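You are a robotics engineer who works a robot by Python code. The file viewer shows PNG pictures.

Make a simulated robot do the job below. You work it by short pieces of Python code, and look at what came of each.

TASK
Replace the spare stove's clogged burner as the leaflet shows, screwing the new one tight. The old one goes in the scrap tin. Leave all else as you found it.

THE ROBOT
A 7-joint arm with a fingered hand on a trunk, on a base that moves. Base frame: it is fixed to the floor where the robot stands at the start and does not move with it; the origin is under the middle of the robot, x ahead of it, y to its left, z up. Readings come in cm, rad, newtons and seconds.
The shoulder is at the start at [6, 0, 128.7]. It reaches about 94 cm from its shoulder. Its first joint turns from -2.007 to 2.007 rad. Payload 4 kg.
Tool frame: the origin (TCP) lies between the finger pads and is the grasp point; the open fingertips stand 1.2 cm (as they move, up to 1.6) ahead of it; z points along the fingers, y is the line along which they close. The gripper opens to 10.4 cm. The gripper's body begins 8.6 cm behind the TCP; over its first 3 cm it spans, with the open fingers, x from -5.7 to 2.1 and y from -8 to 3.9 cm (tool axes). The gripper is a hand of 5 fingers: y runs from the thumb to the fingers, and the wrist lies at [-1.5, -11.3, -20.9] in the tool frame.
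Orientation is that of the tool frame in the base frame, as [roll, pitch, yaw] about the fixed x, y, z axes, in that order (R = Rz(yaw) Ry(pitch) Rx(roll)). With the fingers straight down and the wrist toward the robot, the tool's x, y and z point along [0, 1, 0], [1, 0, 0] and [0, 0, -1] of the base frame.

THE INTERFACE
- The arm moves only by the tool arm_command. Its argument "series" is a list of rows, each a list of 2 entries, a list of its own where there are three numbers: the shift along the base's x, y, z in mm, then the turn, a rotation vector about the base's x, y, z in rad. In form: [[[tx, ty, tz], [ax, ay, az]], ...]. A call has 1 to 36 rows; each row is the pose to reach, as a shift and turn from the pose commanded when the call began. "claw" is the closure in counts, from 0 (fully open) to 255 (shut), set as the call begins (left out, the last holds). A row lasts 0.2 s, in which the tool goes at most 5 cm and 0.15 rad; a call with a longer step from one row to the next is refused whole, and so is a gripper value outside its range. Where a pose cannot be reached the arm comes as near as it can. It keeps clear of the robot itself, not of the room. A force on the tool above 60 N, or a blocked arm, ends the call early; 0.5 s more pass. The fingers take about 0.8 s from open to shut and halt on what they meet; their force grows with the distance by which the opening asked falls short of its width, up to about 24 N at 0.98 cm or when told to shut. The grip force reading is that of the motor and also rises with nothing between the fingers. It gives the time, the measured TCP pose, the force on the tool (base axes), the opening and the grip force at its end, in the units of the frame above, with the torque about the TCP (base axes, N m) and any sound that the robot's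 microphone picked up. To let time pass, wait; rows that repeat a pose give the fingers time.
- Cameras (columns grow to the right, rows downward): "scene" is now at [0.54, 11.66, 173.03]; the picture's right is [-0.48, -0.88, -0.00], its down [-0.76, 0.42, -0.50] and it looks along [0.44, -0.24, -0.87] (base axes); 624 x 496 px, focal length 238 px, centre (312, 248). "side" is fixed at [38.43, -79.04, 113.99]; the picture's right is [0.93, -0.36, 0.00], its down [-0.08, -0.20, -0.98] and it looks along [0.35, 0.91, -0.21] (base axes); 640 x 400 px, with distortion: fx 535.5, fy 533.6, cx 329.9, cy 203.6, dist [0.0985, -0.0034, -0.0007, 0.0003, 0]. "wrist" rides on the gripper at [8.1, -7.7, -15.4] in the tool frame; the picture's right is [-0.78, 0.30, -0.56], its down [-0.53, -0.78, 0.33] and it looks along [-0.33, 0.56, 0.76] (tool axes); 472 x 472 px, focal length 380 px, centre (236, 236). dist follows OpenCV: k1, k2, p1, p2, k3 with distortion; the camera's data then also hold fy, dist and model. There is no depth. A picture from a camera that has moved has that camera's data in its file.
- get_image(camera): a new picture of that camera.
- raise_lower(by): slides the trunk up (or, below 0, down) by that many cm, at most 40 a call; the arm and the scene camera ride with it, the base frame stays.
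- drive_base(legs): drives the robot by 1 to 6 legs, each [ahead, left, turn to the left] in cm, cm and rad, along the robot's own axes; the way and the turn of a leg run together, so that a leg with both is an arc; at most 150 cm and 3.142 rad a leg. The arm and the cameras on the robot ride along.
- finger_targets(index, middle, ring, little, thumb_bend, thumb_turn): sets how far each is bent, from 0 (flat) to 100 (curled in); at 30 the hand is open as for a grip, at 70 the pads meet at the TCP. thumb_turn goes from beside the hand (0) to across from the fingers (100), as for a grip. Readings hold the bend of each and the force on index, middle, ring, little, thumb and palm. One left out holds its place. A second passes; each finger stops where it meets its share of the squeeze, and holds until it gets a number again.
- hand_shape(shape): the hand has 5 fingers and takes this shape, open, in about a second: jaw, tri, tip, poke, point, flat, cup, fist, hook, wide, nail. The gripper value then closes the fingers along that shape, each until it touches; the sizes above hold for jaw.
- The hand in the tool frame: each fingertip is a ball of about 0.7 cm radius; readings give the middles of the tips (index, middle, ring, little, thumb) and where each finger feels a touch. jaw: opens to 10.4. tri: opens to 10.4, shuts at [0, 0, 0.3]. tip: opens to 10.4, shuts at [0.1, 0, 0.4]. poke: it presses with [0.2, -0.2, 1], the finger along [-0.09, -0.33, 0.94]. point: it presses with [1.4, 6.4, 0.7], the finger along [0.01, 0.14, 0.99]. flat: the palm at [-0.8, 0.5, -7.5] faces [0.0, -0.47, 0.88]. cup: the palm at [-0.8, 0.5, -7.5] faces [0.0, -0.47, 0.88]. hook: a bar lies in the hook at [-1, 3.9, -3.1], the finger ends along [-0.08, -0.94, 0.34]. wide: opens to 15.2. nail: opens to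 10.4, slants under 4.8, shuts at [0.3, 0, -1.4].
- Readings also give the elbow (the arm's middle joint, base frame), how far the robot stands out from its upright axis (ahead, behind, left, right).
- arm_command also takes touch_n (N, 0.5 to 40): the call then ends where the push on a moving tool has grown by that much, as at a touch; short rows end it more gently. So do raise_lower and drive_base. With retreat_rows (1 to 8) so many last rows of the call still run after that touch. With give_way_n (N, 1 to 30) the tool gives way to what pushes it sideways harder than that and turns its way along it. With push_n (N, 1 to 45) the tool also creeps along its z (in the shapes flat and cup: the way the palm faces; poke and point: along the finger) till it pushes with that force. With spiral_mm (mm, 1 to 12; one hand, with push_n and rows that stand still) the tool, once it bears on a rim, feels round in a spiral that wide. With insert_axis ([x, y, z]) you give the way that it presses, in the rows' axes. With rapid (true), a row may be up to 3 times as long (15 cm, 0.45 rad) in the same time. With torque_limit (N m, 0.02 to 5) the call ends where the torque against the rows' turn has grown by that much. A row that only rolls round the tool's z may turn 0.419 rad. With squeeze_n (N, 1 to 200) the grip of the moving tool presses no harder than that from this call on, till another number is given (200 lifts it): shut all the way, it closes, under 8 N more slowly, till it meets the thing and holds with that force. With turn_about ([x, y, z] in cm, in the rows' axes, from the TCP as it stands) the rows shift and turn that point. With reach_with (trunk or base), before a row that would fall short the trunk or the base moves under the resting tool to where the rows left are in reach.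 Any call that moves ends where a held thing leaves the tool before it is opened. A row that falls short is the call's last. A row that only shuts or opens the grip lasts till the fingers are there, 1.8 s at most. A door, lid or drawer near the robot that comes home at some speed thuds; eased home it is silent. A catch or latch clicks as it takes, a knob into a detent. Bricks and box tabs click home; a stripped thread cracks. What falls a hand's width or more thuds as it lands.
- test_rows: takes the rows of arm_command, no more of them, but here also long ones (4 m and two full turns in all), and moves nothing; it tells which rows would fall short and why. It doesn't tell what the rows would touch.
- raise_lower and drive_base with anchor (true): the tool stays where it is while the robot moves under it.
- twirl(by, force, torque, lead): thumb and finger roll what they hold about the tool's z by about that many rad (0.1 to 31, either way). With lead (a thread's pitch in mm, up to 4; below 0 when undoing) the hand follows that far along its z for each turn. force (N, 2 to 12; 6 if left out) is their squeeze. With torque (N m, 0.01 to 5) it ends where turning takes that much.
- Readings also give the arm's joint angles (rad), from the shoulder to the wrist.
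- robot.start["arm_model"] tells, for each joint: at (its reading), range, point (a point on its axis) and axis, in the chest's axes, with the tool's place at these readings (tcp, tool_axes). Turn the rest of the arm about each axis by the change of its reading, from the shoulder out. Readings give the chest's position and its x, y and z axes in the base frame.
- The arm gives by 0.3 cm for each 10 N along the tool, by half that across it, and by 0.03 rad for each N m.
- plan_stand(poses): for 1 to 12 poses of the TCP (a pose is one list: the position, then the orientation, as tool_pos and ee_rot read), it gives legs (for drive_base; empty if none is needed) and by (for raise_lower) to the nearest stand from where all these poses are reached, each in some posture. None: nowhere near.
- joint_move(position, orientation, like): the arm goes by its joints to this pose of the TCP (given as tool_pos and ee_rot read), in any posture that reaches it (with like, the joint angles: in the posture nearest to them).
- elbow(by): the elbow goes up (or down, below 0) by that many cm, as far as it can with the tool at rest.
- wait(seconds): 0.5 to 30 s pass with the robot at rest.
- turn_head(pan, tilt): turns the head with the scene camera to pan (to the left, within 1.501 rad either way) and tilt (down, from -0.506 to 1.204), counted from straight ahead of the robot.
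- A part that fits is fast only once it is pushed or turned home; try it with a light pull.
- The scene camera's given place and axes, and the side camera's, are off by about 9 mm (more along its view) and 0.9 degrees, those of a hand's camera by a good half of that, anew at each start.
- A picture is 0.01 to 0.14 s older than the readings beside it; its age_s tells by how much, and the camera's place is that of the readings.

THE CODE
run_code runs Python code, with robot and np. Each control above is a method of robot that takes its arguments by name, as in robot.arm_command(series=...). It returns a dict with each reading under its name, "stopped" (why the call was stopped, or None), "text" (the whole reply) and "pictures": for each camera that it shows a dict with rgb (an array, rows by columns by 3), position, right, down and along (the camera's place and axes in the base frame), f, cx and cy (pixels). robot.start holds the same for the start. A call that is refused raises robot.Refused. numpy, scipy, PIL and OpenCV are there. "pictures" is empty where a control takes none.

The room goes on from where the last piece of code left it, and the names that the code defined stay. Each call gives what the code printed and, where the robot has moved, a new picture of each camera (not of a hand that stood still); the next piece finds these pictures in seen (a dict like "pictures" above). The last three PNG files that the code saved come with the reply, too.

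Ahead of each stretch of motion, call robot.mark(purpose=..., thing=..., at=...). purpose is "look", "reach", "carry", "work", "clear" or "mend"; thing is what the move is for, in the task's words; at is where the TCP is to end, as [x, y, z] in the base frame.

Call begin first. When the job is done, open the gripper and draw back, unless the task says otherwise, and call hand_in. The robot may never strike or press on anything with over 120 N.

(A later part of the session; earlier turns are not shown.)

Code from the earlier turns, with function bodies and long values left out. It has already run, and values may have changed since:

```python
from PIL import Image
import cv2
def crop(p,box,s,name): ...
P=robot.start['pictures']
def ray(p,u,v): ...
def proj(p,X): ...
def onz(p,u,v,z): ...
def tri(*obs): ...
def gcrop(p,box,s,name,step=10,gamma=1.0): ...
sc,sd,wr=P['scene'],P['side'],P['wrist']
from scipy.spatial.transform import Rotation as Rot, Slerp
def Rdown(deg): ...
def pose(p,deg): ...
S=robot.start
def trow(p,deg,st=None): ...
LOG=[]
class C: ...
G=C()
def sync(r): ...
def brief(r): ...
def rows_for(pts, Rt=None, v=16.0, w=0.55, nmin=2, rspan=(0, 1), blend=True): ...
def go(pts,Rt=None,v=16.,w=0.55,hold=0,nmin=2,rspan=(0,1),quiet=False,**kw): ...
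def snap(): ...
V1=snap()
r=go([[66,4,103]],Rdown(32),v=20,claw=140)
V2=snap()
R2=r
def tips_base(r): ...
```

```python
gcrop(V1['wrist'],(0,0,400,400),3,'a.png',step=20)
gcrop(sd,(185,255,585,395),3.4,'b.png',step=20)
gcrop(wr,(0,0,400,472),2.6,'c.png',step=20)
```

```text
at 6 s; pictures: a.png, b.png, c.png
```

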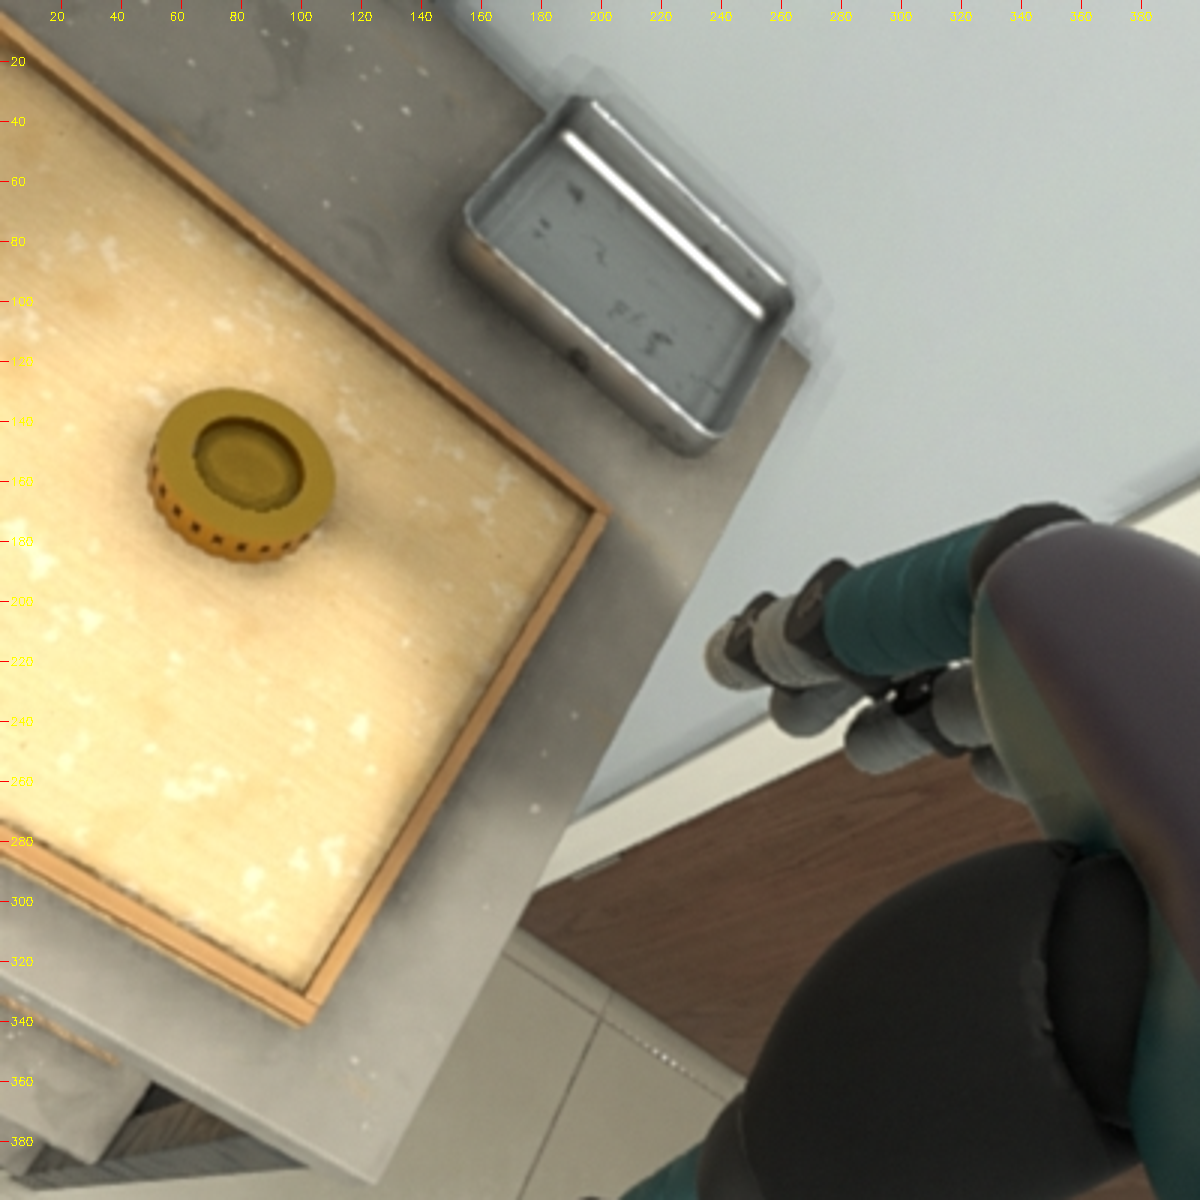

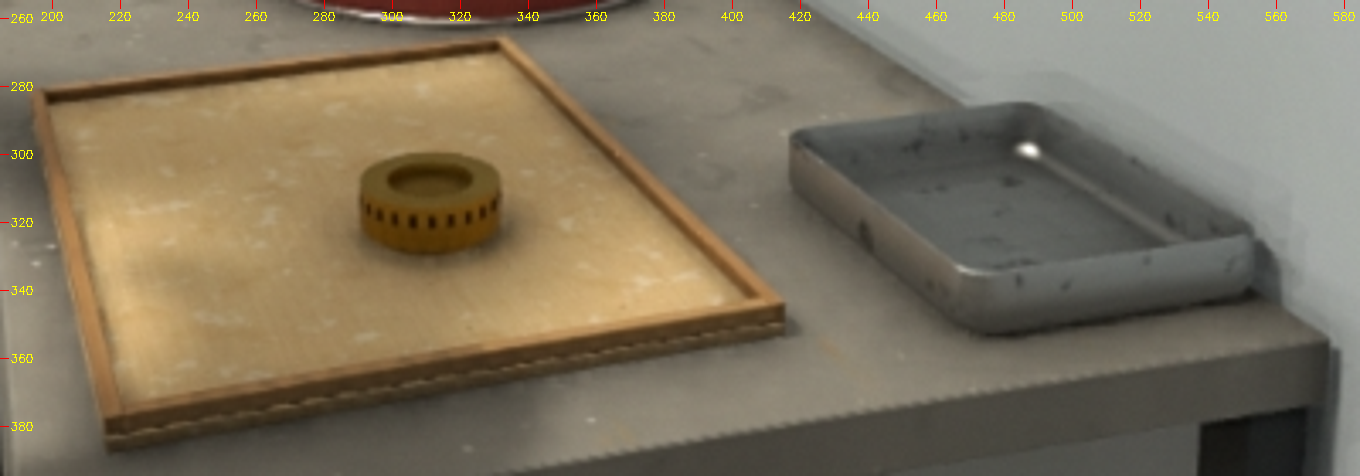

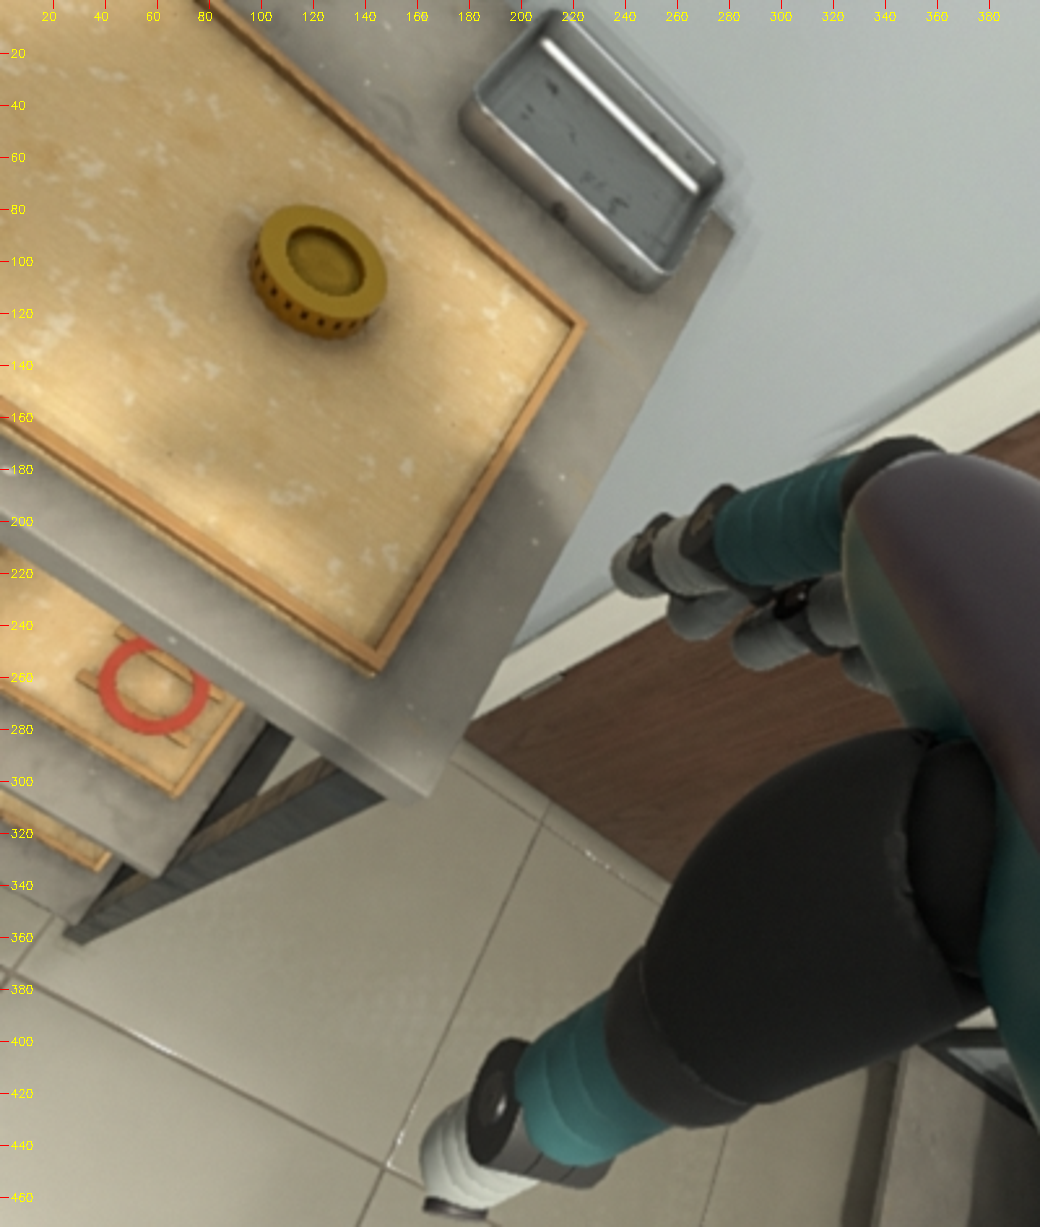

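```python
gcrop(V1['scene'],(185,175,355,285),7.5,'a.png',step=10)
gcrop(sd,(0,120,200,240),6,'b.png',step=10,gamma=.8)
gcrop(sc,(250,165,350,265),10,'c.png',step=10)
```

```text
at 6 s; pictures: a.png, b.png, c.png
```

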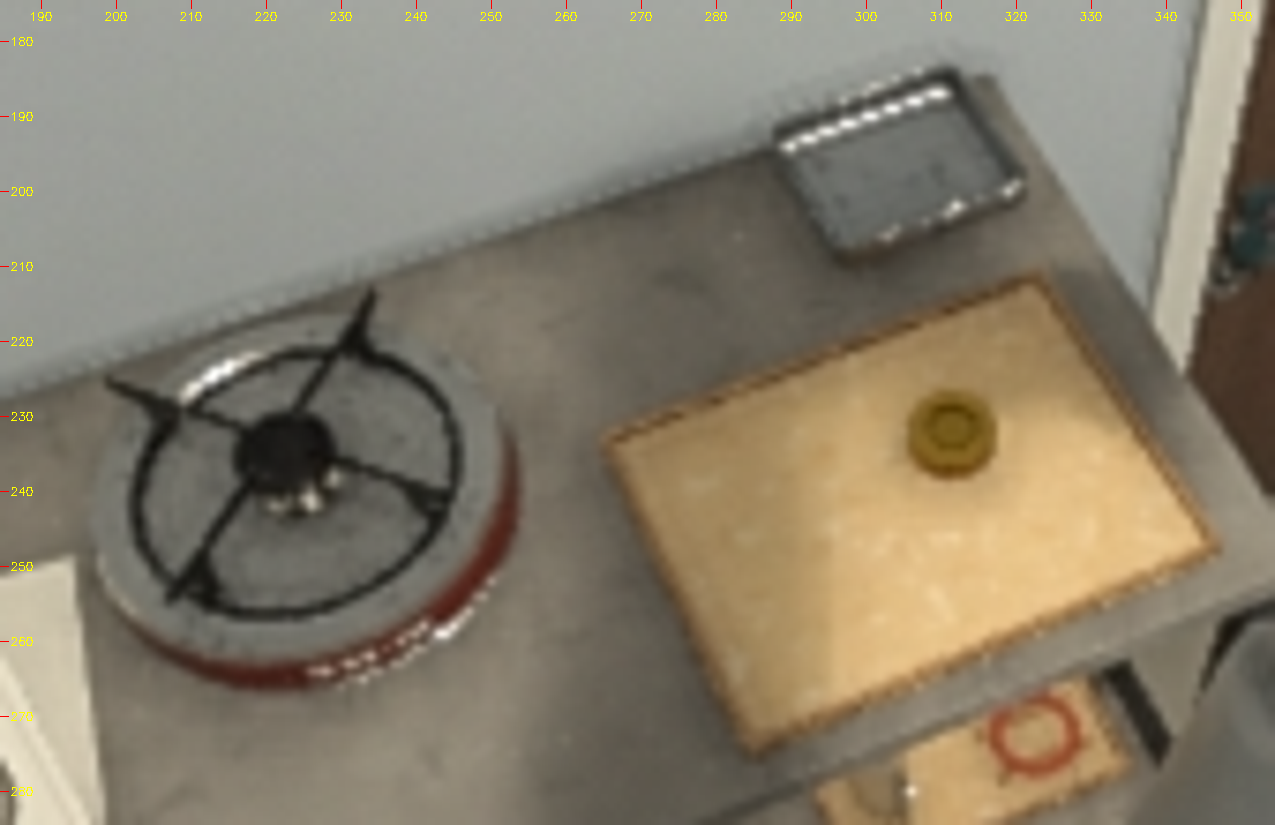

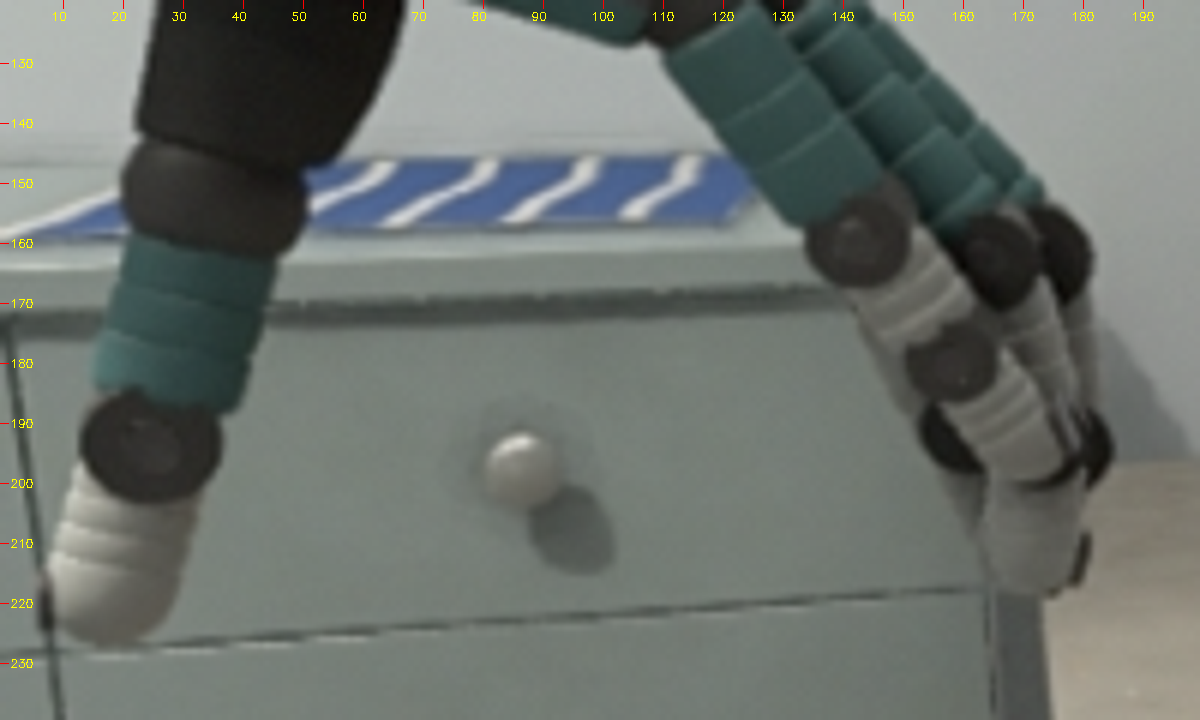

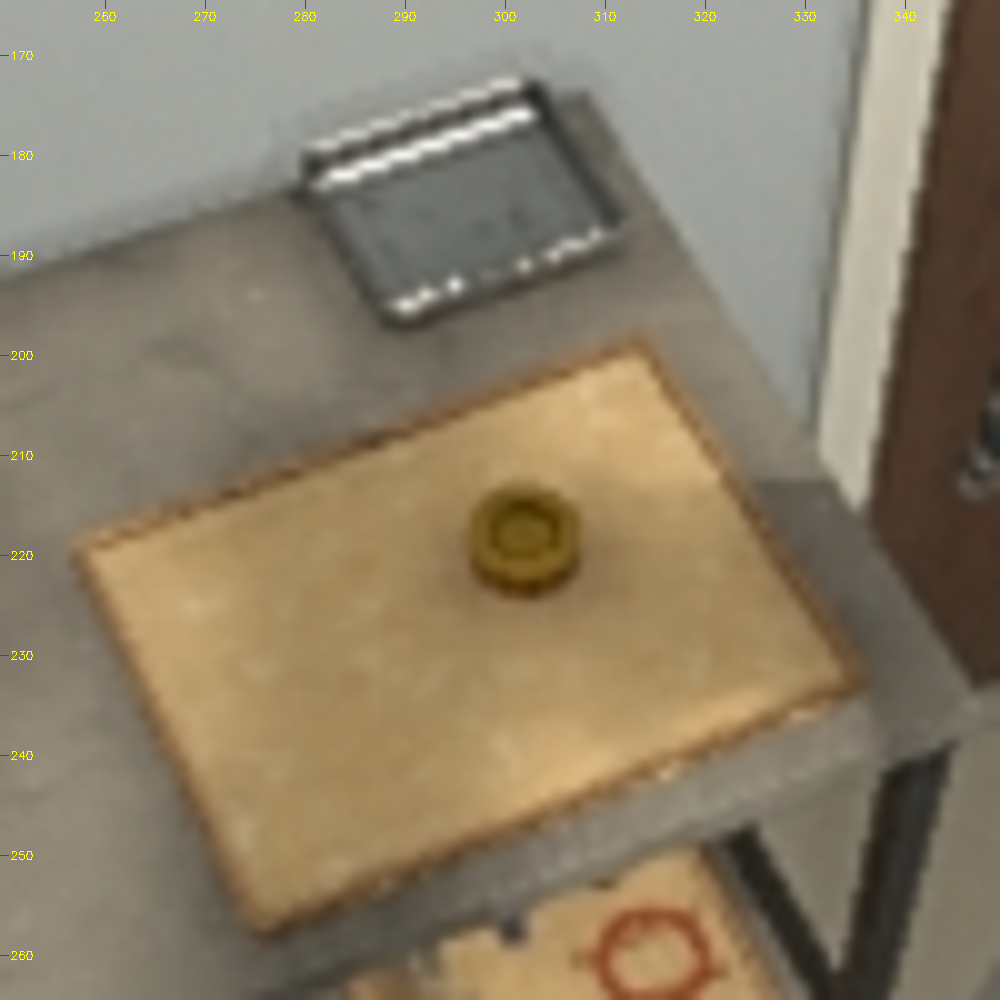

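```python
from scipy.optimize import least_squares
def corr(p,x):
    M=np.stack([p['right'],p['down'],p['along']],1)
    U,_,Vt=np.linalg.svd(M);M=U@Vt
    q=dict(p);q['position']=np.array(p['position'])+M@x[:3]
    M2=M@Rot.from_rotvec(x[3:]).as_matrix()
    q['right'],q['down'],q['along']=M2.T
    return q
VW={'w0':('wrist',wr),'w1':('wrist',V1['wrist']),'w2':('wrist',V2['wrist']),'s':('side',sd),'c0':('scene',sc),'c1':('scene',V1['scene'])}
OBS={
'trFR':dict(w0=(225.5,123.9),w1=(202.8,169.8),s=(415.4,343.6),c0=(314,198.3),c1=(323.2,210.8)),
'trNR':dict(w0=(146.4,256),w1=(105.5,337.2),s=(215.1,377.4),c0=(336.3,233),c1=(347.4,247.6)),
'trFL':dict(w2=(169.9,355.7),s=(333,265.7),c0=(256.5,219.3),c1=(264.8,233.2)),
'trNL':dict(s=(193.9,281.6),c0=(275.3,258.7),c1=(284.8,275.6)),
'tbFR':dict(w0=(282.1,88.9),w1=(269.8,121.5),s=(575.1,354.2),c0=(308.2,173.5),c1=(316.9,184.4)),
'tbNR':dict(w0=(164.1,306),w1=(124.8,394.2)),
'new':dict(w0=(124,100),w1=(81.2,154),s=(311.1,307.1),c0=(301.9,217.8),c1=(311.3,231.6)),
'a-+':dict(w2=(8.8,76.7),s=(273.9,200),c0=(200.7,237.8),c1=(207.2,254.8)),
'a++':dict(w2=(175.9,72.3),s=(345.5,195.5),c0=(192.8,210.9),c1=(198.6,225.2)),
'a+-':dict(w2=(245.7,210.7),s=(371.9,210.9),c0=(227.5,200.3),c1=(234.4,213.2)),
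'a--':dict(w2=(96.2,270.5),s=(290.5,217.8),c1=(244.5,241.2)),
'i-+':dict(w2=(121.3,141.6),s=(311.8,204.5)),
'i+-':dict(w2=(162.8,165),s=(329.6,206.8)),
'i++':dict(w2=(148,138.5),s=(325.3,203.6)),
'i--':dict(w2=(136.6,172.3),s=(315.8,207.4)),
'cap':dict(w2=(135,163.5),c0=(215.3,219.8),c1=(222.3,234.5),s=(320.5,213)),
}
T0=tips_base(S);T2=tips_base(R2)
KN=[('w0',T0[0],(246,217.6),3),('w0',T0[1],(268.7,233.3),3),('w0',T0[2],(292.6,244.9),3),('w0',T0[4],(179.5,445.6),6),
('w2',T2[0],(231.5,258),3),('w2',T2[1],(255,273),3),('w2',T2[2],(282,285),3),('w2',T2[4],(202,375),5),
('s',T2[0],(309.3,160),1.2),('s',T2[1],(317.3,161),1.2),('s',T2[2],(325,159.5),1.2),('s',T2[4],(287.7,162.5),1.2),('s',T0[4],(18.7,217),2),('s',T0[1],(171,210.5),2)]
cams=['wrist','side','scene']
FLAT=[['trFR','trNR','trFL','trNL'],['tbFR','tbNR'],['a-+','a++','a+-','a--'],['i-+','i++','i+-','i--']]
def BA(show=True):
    global CAL,PT
    names=list(OBS); vs=list(VW)
    X0=np.array([tri(*[(VW[v][1],*uv) for v,uv in OBS[n].items()])[0] for n in names])
    def unpack(x):
        cal={c:x[6*i:6*i+6] for i,c in enumerate(cams)}
        per=x[18:18+6*len(vs)].reshape(-1,6)
        return cal,per,x[18+6*len(vs):].reshape(-1,3)
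    def res(x):
        cal,per,X=unpack(x);o=[]
        Q={v:corr(VW[v][1],cal[VW[v][0]]+per[i]) for i,v in enumerate(vs)}
        for n,Xi in zip(names,X):
            for v,uv in OBS[n].items(): o+=list((proj(Q[v],Xi)[0]-uv)/(0.9 if v[0]=='w' else .6))
        for v,Xk,uv,s in KN: o+=list((proj(Q[v],Xk)[0]-uv)/s)
        for c in cams:
            k=.55 if c=='wrist' else 1
            o+=list(cal[c][:3]/(np.array([.5,.5,.8])*k))+list(cal[c][3:]/(0.01*k))
        o+=list((per/np.array([.05,.05,.05,.0015,.0015,.0015])).ravel())
        for g in FLAT:
            z=np.array([X[names.index(n),2] for n in g]);o+=list((z-z.mean())/.05)
        return np.array(o)
    s=least_squares(res,np.r_[np.zeros(18+6*len(vs)),X0.ravel()],loss='soft_l1')
    CAL,per,X=unpack(s.x);PT=dict(zip(names,X))
    if show:
        print('rms',np.sqrt(np.mean(s.fun**2)))
        for c in cams:print(c,CAL[c].round(4))
        for n in names:print(n,PT[n].round(2))
        for v,Xk,uv,sg in KN: print(v,(proj(corr(VW[v][1],CAL[VW[v][0]]),Xk)[0]-uv).round(1),end=' ')
BA()
def cc(V,c): return corr(V[c],CAL[c])
```

```text
rms 0.5370868896459454
wrist [ 0.2521 -0.2605  0.0945  0.0022  0.0084  0.0012]
side [ 0.1355 -0.3636 -0.7382  0.0039  0.0023  0.0047]
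scene [ 2.5610e-01 -4.4300e-02 -1.7187e+00 -1.4000e-03  1.4100e-02  1.2000e-03]
trFR [ 68.65 -28.98  85.17]
trNR [ 45.86 -27.82  85.19]
trFL [70.13  0.74 85.18]
trNL [47.33  1.88 85.18]
tbFR [ 86.03 -35.3   83.87]
tbNR [ 42.75 -32.03  83.87]
new [ 59.8  -17.45  86.52]
a-+ [67.02 25.67 92.04]
a++ [82.46 24.46 92.04]
a+- [81.24  8.92 92.03]
a-- [65.55 10.02 92.01]
i-+ [72.79 18.84 91.96]
i+- [75.36 15.84 91.95]
i++ [75.43 18.53 91.96]
i-- [72.59 15.94 91.97]
cap [73.98 17.27 90.45]
w0 [ 0.1 -1.7] w0 [-2.6 -2.3] w0 [-1.5 -0.1] w0 [-1.1 -6.6] w2 [0.4 1.2] w2 [0.7 0.2] w2 [0.5 0.3] w2 [ 2.7 -0.8] s [ 0.5 -0.3] s [ 0.5 -0.7] s [ 0.7 -1. ] s [1.4 0.6] s [-1.5 -0.6] s [-1.7 -0.4]
at 6 s; pictures: none, as the robot has not moved
```

```python
CEN=np.array([74.05,17.28]); YG=40.4
def dirv(d): return np.array([np.cos(np.radians(d)),np.sin(np.radians(d))])
gp=CEN+4.1*dirv(YG-90)
def circ(c,r,z,n=200):
    t=np.linspace(0,2*np.pi,n); return np.stack([c[0]+r*np.cos(t),c[1]+r*np.sin(t),z+0*t],1)
def over(p,box,s,name,curves=[],pts=[],gamma=.8,step=20):
    gcrop(p,box,s,name,step=step,gamma=gamma);a=np.array(Image.open(name)).copy()
    cols=[(255,0,0),(0,255,0),(0,160,255),(255,0,255),(255,255,0),(0,255,255)]
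    for i,c in enumerate(curves):
        q=(proj(p,c)-box[:2]+.5)*s
        for x,y in q[::2]: cv2.circle(a,(int(x),int(y)),1,cols[i%6],-1)
    for X in pts:
        x,y=((proj(p,X)-box[:2]+.5)*s)[0]; cv2.drawMarker(a,(int(x),int(y)),(255,0,0),cv2.MARKER_CROSS,10,1)
    Image.fromarray(a).save(name)
r=go([[*gp,96.5]],Rdown(YG),v=16,claw=165)
R3=r;V3=snap()
w=cc(V3,'wrist')
cv=[circ(CEN,2.75,90.55),circ(CEN,9.0,87.6),circ(CEN,11.5,87.6),np.linspace(PT['a+-'],PT['i+-'],60)]
over(w,(0,0,472,472),2.5,'a.png',cv,[PT[k] for k in PT if k[0] in 'ai']+list(tips_base(r)))
over(cc(V3,'side'),(250,150,400,270),8,'b.png',cv,list(tips_base(r)),step=10)
```

```text
time:8.1 | stopped:None | tool_pos:[76.41, 14.37, 96.43] | ee_rot:[-3.138, 0.003, 2.275] | contact_force:[-1.0, -0.3, 0.7] | wrist_torque:[0.0, 0.02, -0.04] | gripper_width:3.56 | grasp_force:0.0 | finger forces:[0.1, 0.1, 0.1, 0.1, 0.0, 0.0]
   > joints allow a turn about the tool's z of: [0.0, -1.396]
at 8 s; pictures: scene, wrist, side, a.png, b.png
```

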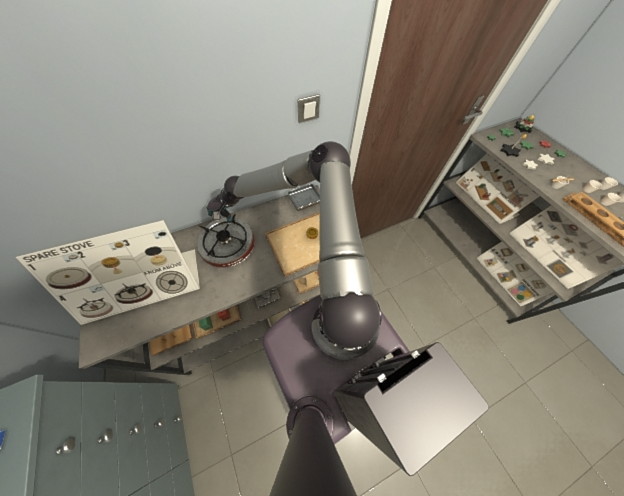

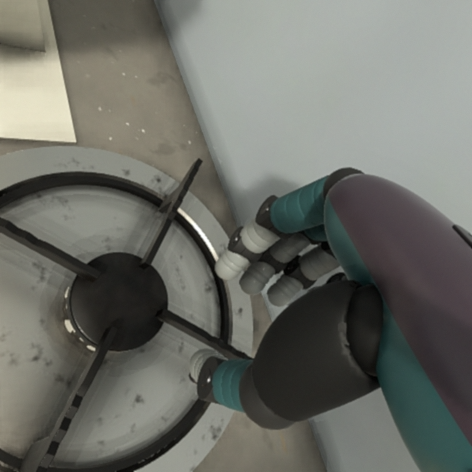

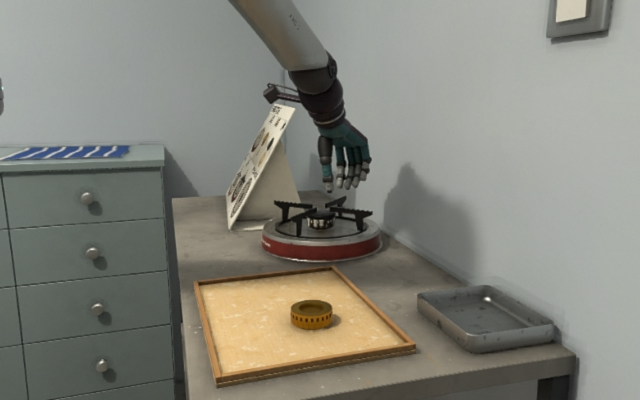

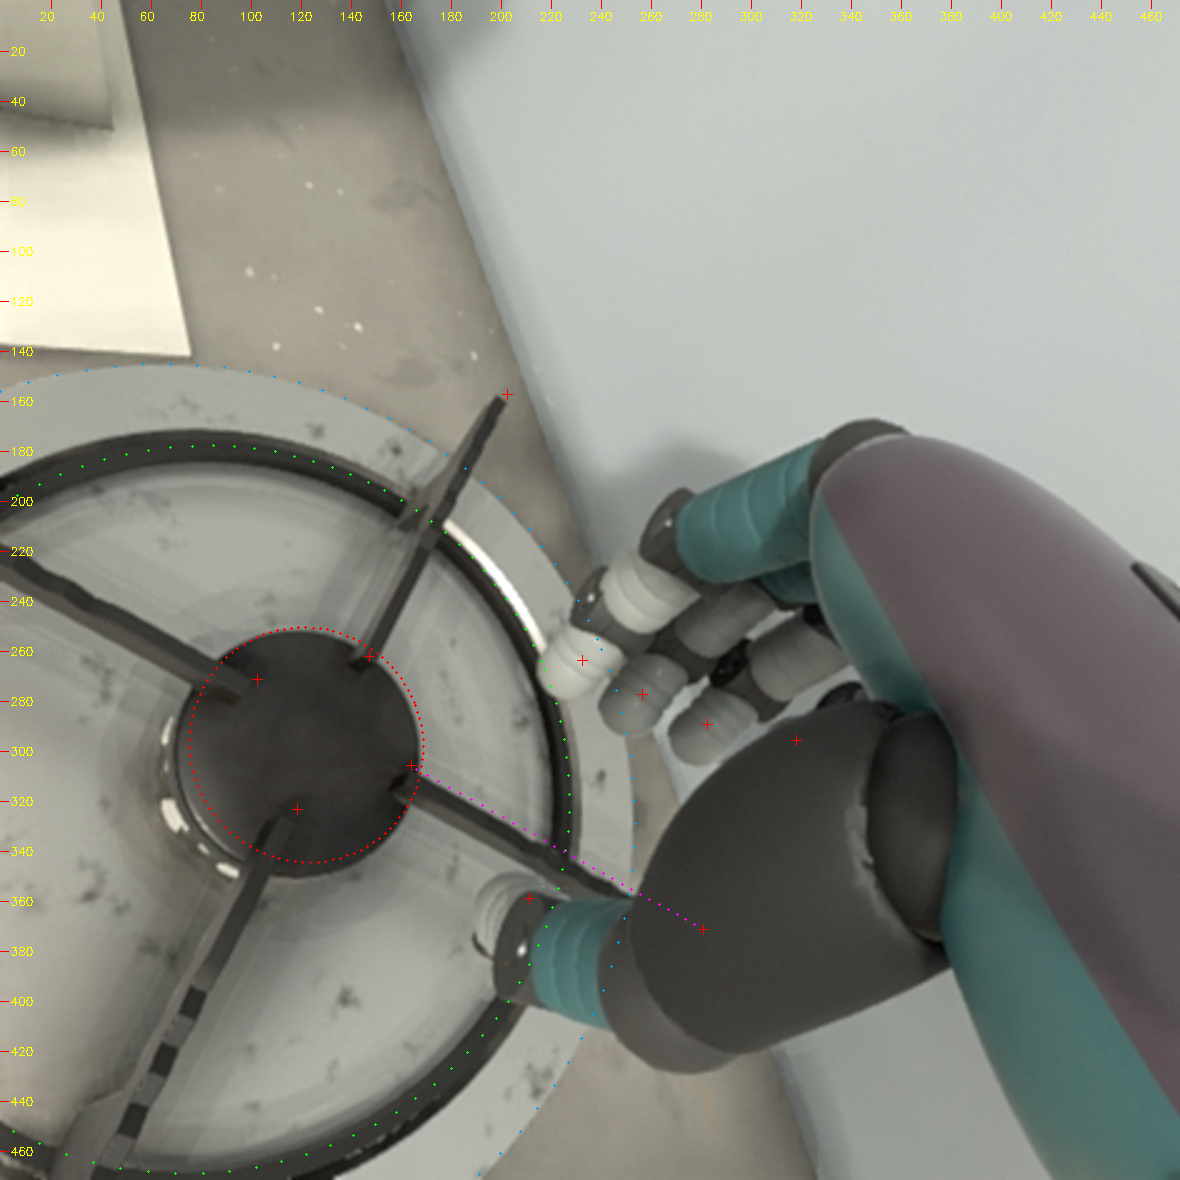

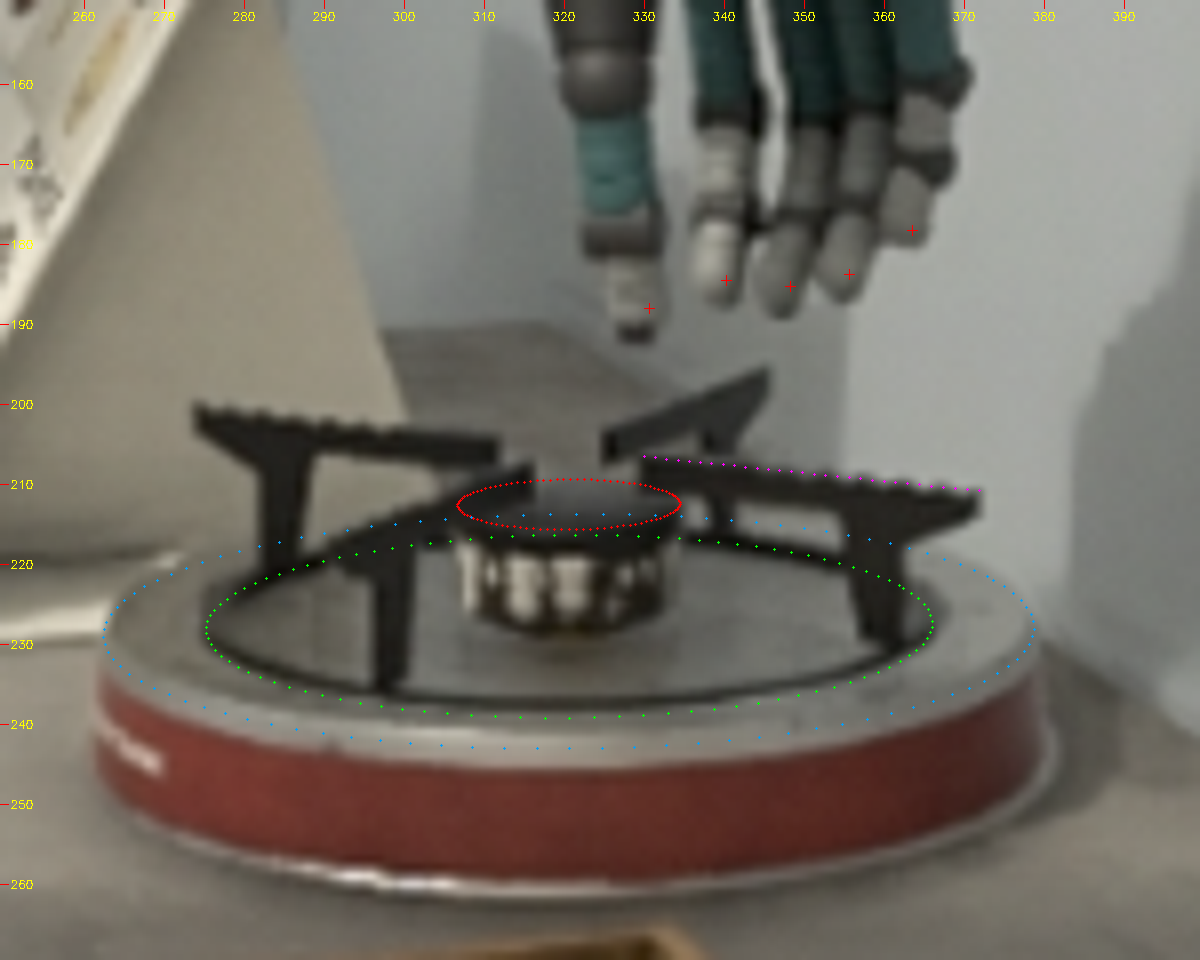

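```python
def tcp_from_cam(p):
    M=np.stack([p['right'],p['down'],p['along']],1)
    return p['position'],M
for V,r_ in ((V2,R2),(V3,R3),(P,S)):
    Rr=Rot.from_euler('xyz',r_['ee_rot'])
    print(Rr.inv().apply(V['wrist']['position']-np.array(r_['tool_pos'])).round(3), Rr.inv().apply(V['wrist']['along']).round(4))
print(seen['wrist']['position'],V3['wrist']['position'],G.p)
print(R3['text'])
gcrop(V3['wrist'],(40,140,240,370),5,'a.png',step=10,gamma=.55)
gcrop(V2['wrist'],(80,110,190,220),10,'b.png',step=10,gamma=.55)
```

```text
[  8.185  -7.821 -15.452] [-0.3353  0.5571  0.7597]
[  8.222  -8.029 -15.486] [-0.3338  0.5553  0.7618]
[  7.904  -7.757 -15.365] [-0.3337  0.5549  0.762 ]
[ 64.98  15.51 111.92] [ 64.98  15.51 111.92] [76.70729159 14.15769294 96.5       ]
time: 8.1
tool_pos: [76.41, 14.37, 96.43]
ee_rot: [-3.138, 0.003, 2.275]
contact_force: [-1.0, -0.3, 0.7]
wrist_torque: [0.0, 0.02, -0.04]
gripper_width: 3.56
grasp_force: 0.0
shape: jaw
bend: [56.0, 55.0, 56.0, 55.0, 56.0, 100.0]
finger forces: [0.1, 0.1, 0.1, 0.1, 0.0, 0.0]
fingertips: [[0.59, 2.49, 0.36], [-1.09, 2.63, 0.4], [-2.69, 2.64, -0.01], [-4.26, 2.82, -1.19], [0.02, -2.61, 0.2]]
joint angles: [0.428, 1.374, 0.944, 1.333, -1.237, 0.387, 0.072]
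elbow: [46.38, -14.56, 135.61]
joints allow a turn about the tool's z of: [0.0, -1.396]
trunk travel left (down, up): [-86.7, 12.3]
robot x, y, heading: [8.32, 0.15, -0.001]
stands out: [74.3, 27.6, 27.6, 27.6]
chest position: [9.21, 0.07, 128.65]
chest axes: [[1.0, 0.0, -0.0022], [0.0, 1.0, -0.0004], [0.0022, 0.0004, 1.0]]
head pan, tilt: [-0.501, 1.045]
at 8 s; pictures: a.png, b.png
```

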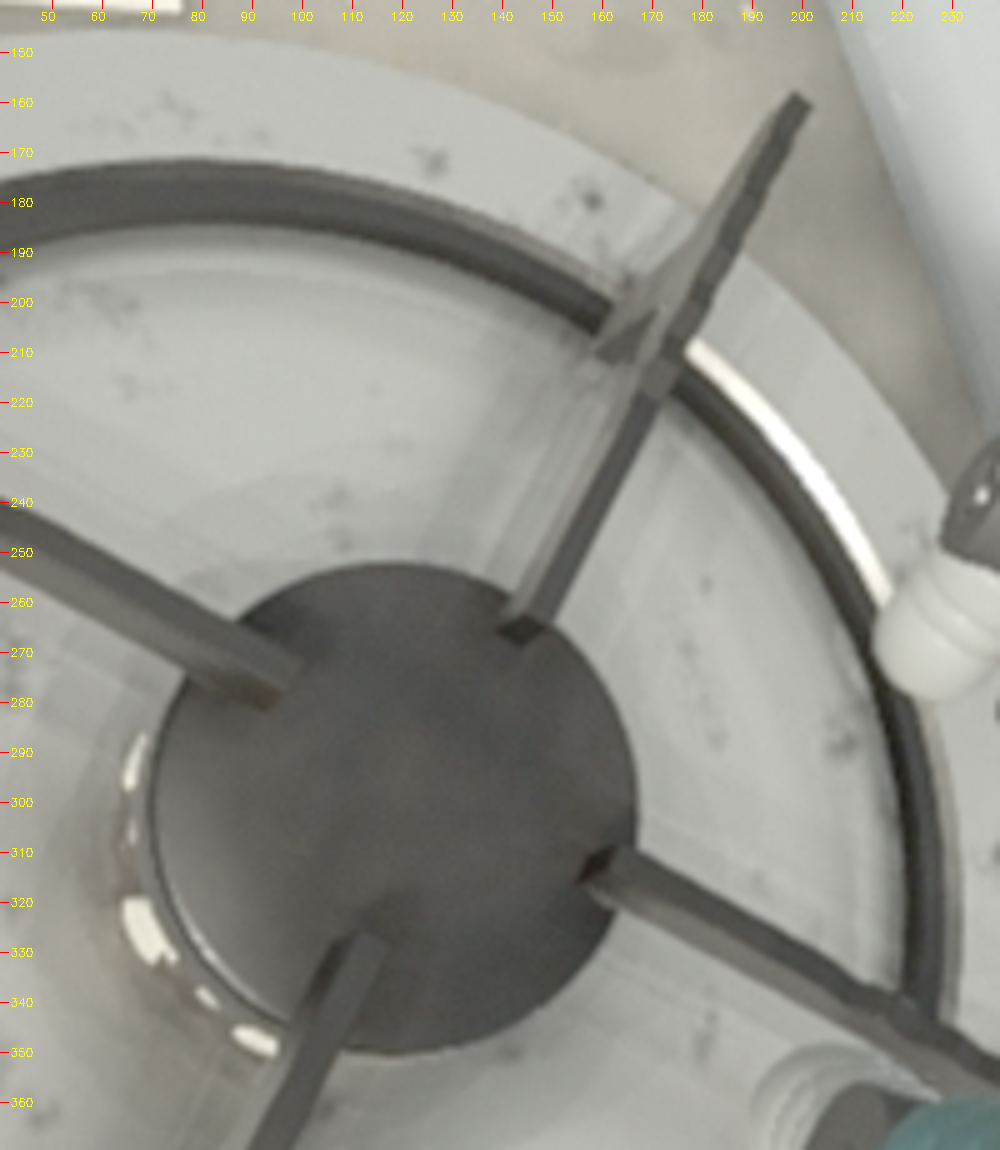

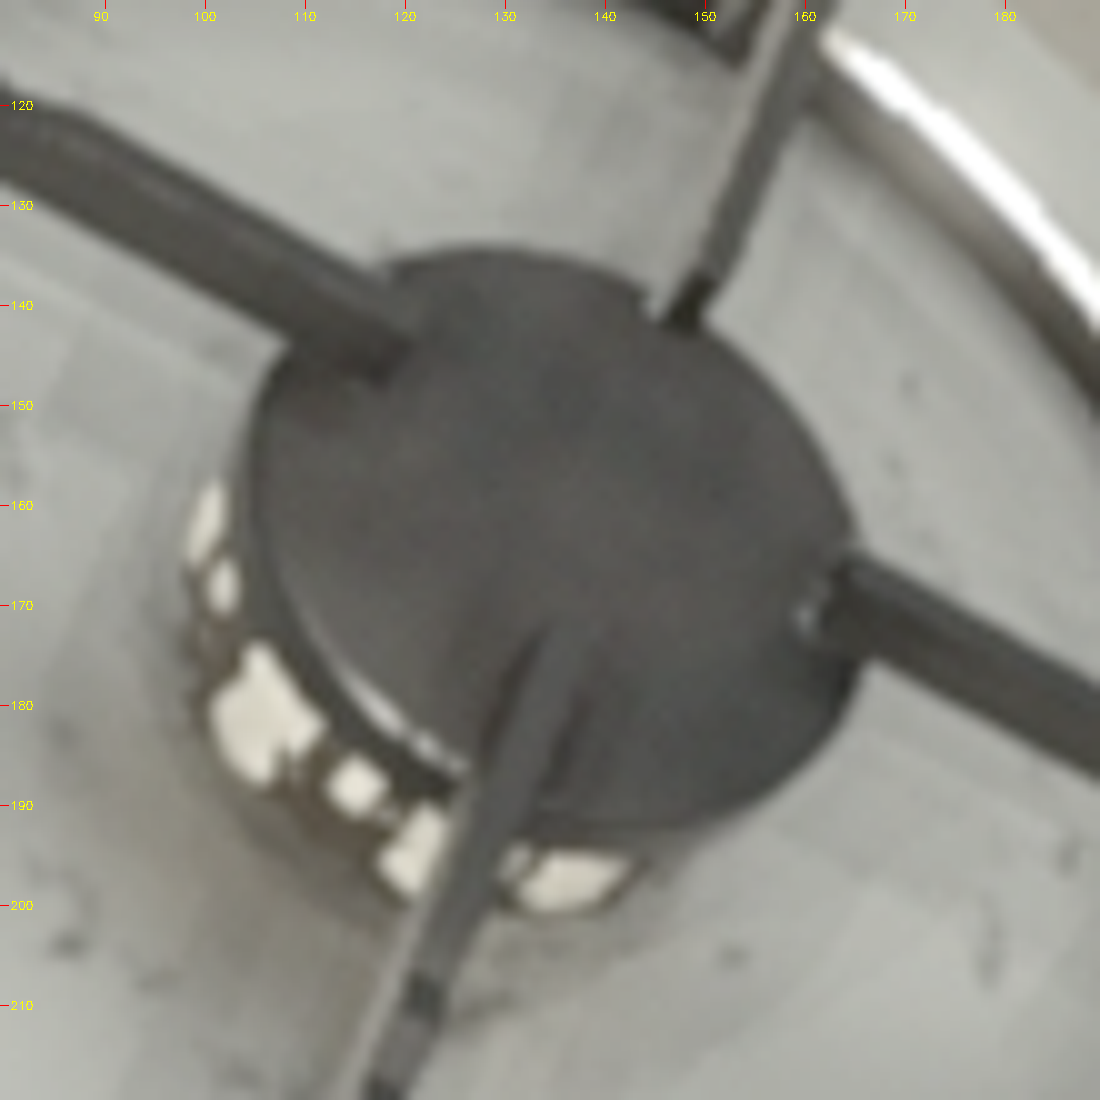

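```python
CAMT=np.array([8.1,-7.7,-15.4])
def wfix(p,r_):  # average two independent noisy readings of the camera place
    q=dict(p); Rr=Rot.from_euler('xyz',r_['ee_rot'])
    q['position']=.5*(np.array(p['position'])+np.array(r_['tool_pos'])+Rr.apply(CAMT)); return q
VW['w0']=('wrist',wfix(wr,S));VW['w2']=('wrist',wfix(V2['wrist'],R2));VW['w3']=('wrist',wfix(V3['wrist'],R3))
OBS['a++']['w3']=(200.1,159);OBS['i++']['w3']=(146.2,262.7);OBS['i+-']['w3']=(162,310.3);OBS['i--']['w3']=(115,326);OBS['i-+']['w3']=(99,273)
OBS['i++']['w2']=(149.8,137.8);OBS['i+-']['w2']=(164.5,165.2);OBS['i--']['w2']=(137,172.5);OBS['i-+']['w2']=(122,141.3)
OBS['cap']['w3']=(119,300.5);OBS['cap']['w2']=(135.5,162.8)
OBS['sp1']=dict(w2=(123.7,88.5),w3=(126.3,171.8));OBS['sp2']=dict(w2=(146.8,94),w3=(158,179.6));OBS['sp3']=dict(w2=(81,70.2),w3=(75.9,141.7))
# fingertips as points fixed in the tool frame
KT=[('w0',S,0,(246,217.6),3),('w0',S,1,(268.7,233.3),3),('w0',S,2,(292.6,244.9),3),
('w2',R2,0,(231.5,258),3),('w2',R2,1,(255,273),3),('w2',R2,2,(282,285),3),('w2',R2,4,(202,375),5),
('w3',R3,0,(227.5,265.5),3),('w3',R3,1,(252.5,280.5),3),('w3',R3,2,(280,292),3),('w3',R3,4,(205,365),5)]
T3=tips_base(R3)
KN=[k for k in KN if k[0]=='s']+[('s',T3[0],(339.3,184.3),1.2),('s',T3[1],(347,185.7),1.2),('s',T3[2],(354.8,183.7),1.2),('s',T3[4],(329,187),1.2)]
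Rr=Rot.from_euler('xyz',S['ee_rot'])
Mt=np.mean([Rot.from_euler('xyz',r_['ee_rot']).inv().apply(np.stack([p['right'],p['down'],p['along']])) for p,r_ in((wr,S),(V2['wrist'],R2),(V3['wrist'],R3))],0)
WT=dict(position=CAMT,right=Mt[0],down=Mt[1],along=Mt[2],f=380.,cx=236.,cy=236.)
def BA(show=True):
    global CAL,PT,QV
    names=list(OBS); vs=list(VW)
    X0=np.array([tri(*[(VW[v][1],*uv) for v,uv in OBS[n].items()])[0] for n in names])
    def unpack(x):
        cal={c:x[6*i:6*i+6] for i,c in enumerate(cams)}
        return cal,x[18:18+6*len(vs)].reshape(-1,6),x[18+6*len(vs):].reshape(-1,3)
    def res(x):
        cal,per,X=unpack(x);o=[]
        Q={v:corr(VW[v][1],cal[VW[v][0]]+per[i]) for i,v in enumerate(vs)}
        for n,Xi in zip(names,X):
            for v,uv in OBS[n].items(): o+=list((proj(Q[v],Xi)[0]-uv)/(0.8 if v[0]=='w' else .6))
        for v,Xk,uv,s in KN: o+=list((proj(Q[v],Xk)[0]-uv)/s)
        wt=corr(WT,cal['wrist'])
        for v,r_,i,uv,s in KT: o+=list((proj(wt,r_['fingertips'][i])[0]-uv)/s)
        for c in cams:
            k=.55 if c=='wrist' else 1
            o+=list(cal[c][:3]/(np.array([.5,.5,.8])*k))+list(cal[c][3:]/(0.01*k))
        o+=list((per/np.array([.1,.1,.1,.002,.002,.002])).ravel())
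        for g in FLAT:
            z=np.array([X[names.index(n),2] for n in g]);o+=list((z-z.mean())/.05)
        return np.array(o)
    s=least_squares(res,np.r_[np.zeros(18+6*len(vs)),X0.ravel()],loss='soft_l1')
    CAL,per,X=unpack(s.x);PT=dict(zip(names,X))
    QV={v:corr(VW[v][1],CAL[VW[v][0]]+per[i]) for i,v in enumerate(vs)}
    if show:
        print('rms',np.sqrt(np.mean(s.fun**2)))
        for c in cams:print(c,CAL[c].round(4))
        for n in names:print(n,PT[n].round(2))
def tcp_of(q):
    wt=corr(WT,CAL['wrist'])
    R=np.stack([q['right'],q['down'],q['along']],1)@np.stack([wt['right'],wt['down'],wt['along']],0)
    return q['position']-R@wt['position']
BA()
for v in('w0','w1','w2','w3'):print(v,tcp_of(QV[v]).round(2))
print(G.p)
```

```text
rms 0.5137222434166235
wrist [ 0.3081 -0.2044  0.11    0.0017  0.0081  0.0013]
side [-0.0106 -0.3655 -0.7899  0.0034  0.0047  0.0048]
scene [ 2.6680e-01 -4.8900e-02 -1.5589e+00 -1.1000e-03  1.4300e-02  2.1000e-03]
trFR [ 68.64 -29.04  85.16]
trNR [ 45.86 -27.86  85.17]
trFL [70.17  0.65 85.16]
trNL [47.38  1.8  85.16]
tbFR [ 86.04 -35.39  83.84]
tbNR [ 42.72 -32.1   83.84]
new [ 59.8 -17.5  86.5]
a-+ [67.1  25.56 91.99]
a++ [82.52 24.34 91.98]
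a+- [81.29  8.81 91.98]
a-- [65.61  9.92 91.96]
i-+ [72.9  18.76 91.93]
i+- [75.46 15.62 91.94]
i++ [75.66 18.48 91.93]
i-- [72.66 15.83 91.93]
cap [73.95 17.12 90.49]
sp1 [79.02 26.   87.79]
sp2 [81.23 24.93 87.91]
sp3 [77.33 30.17 85.31]
w0 [ 36.14 -28.75 104.06]
w1 [ 45.01 -28.71 104.14]
w2 [ 65.85   4.04 103.12]
w3 [76.32 14.28 96.54]
[76.70729159 14.15769294 96.5       ]
at 8 s; pictures: none, as the robot has not moved
```

```python
G.p=tcp_of(QV['w3'])
CEN=np.array([74.15,17.17]); gp=CEN+4.1*dirv(YG-90)
r=go([*gp,91.7],v=8)
r=robot.arm_command(series=[[[0,0,0],[0,0,0]]]*3,claw=255); print(r['text'])
RG0=r;VG0=snap()
robot.mark(purpose='carry',thing='pan support',at=[57,9.5,88.2])
r=go([*gp,93.7],v=4,hold=2); print(r['fingertips'])
RG1=r;VG1=snap()
gcrop(VG0['side'],(250,150,400,270),7,'a.png',gamma=.7)
gcrop(VG1['side'],(250,150,400,270),7,'b.png',gamma=.7)
```

```text
time:9.5 | stopped:None | tool_pos:[76.93, 13.87, 91.74] | ee_rot:[-3.14, 0.005, 2.275] | contact_force:[-0.8, -0.2, 0.8] | wrist_torque:[0.02, 0.0, 0.0] | gripper_width:3.56 | grasp_force:0.1 | finger forces:[0.0, 0.0, 0.0, 0.0, 0.0, 0.0]
   > joints allow a turn about the tool's z of: [0.0, -1.222]
time: 11.8
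tool_pos: [76.89, 13.85, 91.72]
ee_rot: [-3.138, 0.004, 2.277]
contact_force: [-1.5, -1.1, 0.6]
mean force: [-0.16, 0.17, 0.07]
wrist_torque: [0.02, 0.0, 0.08]
gripper_width: 0.02
grasp_force: 24.3
shape: jaw
bend: [71.0, 71.0, 71.0, 72.0, 68.0, 100.0]
finger forces: [12.2, 5.1, 3.3, 0.1, 21.7, 0.1]
fingertips: [[0.4, 0.45, 0.31], [-1.02, 0.32, 0.27], [-2.69, 0.1, 0.19], [-4.33, 0.21, -1.25], [0.06, -0.87, 0.1]]
touch: [[0.39, 0.04, 0.28], [-0.98, -0.31, 0.34], [-2.65, -0.32, 0.13], -, [0.04, -0.46, 0.16]]
joint angles: [0.412, 1.487, 0.927, 1.257, -1.288, 0.353, 0.045]
elbow: [46.81, -14.13, 131.92]
joints allow a turn about the tool's z of: [0.0, -1.222]
trunk travel left (down, up): [-86.7, 12.3]
robot x, y, heading: [8.32, 0.15, -0.001]
stands out: [73.7, 27.6, 27.6, 27.6]
chest position: [9.21, 0.02, 128.87]
chest axes: [[1.0, 0.0, -0.0021], [0.0, 1.0, -0.0003], [0.0021, 0.0003, 1.0]]
head pan, tilt: [-0.501, 1.045]
time:13.2 | stopped:None | tool_pos:[77.15, 13.99, 93.86] | ee_rot:[-3.14, 0.007, 2.275] | contact_force:[0.0, 0.3, -2.3] | wrist_torque:[-0.05, -0.1, -0.01] | gripper_width:0.02 | grasp_force:24.4 | finger forces:[15.1, 4.5, 2.7, 0.0, 22.0, 0.1]
   > mean force: [0.01, -0.1, -2.24]
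   > touch: [[0.87, 0.09, 0.43], [-0.98, -0.31, 0.28], [-2.61, -0.51, 0.01], -, [0.1, -0.4, 0.31]]
   > joints allow a turn about the tool's z of: [0.0, -1.222]
[[0.7, 0.5, 0.34], [-1.14, 0.34, 0.3], [-2.75, -0.01, 0.05], [-4.33, 0.21, -1.25], [0.12, -0.9, 0.23]]
at 13 s; pictures: scene, wrist, side, a.png, b.png
```

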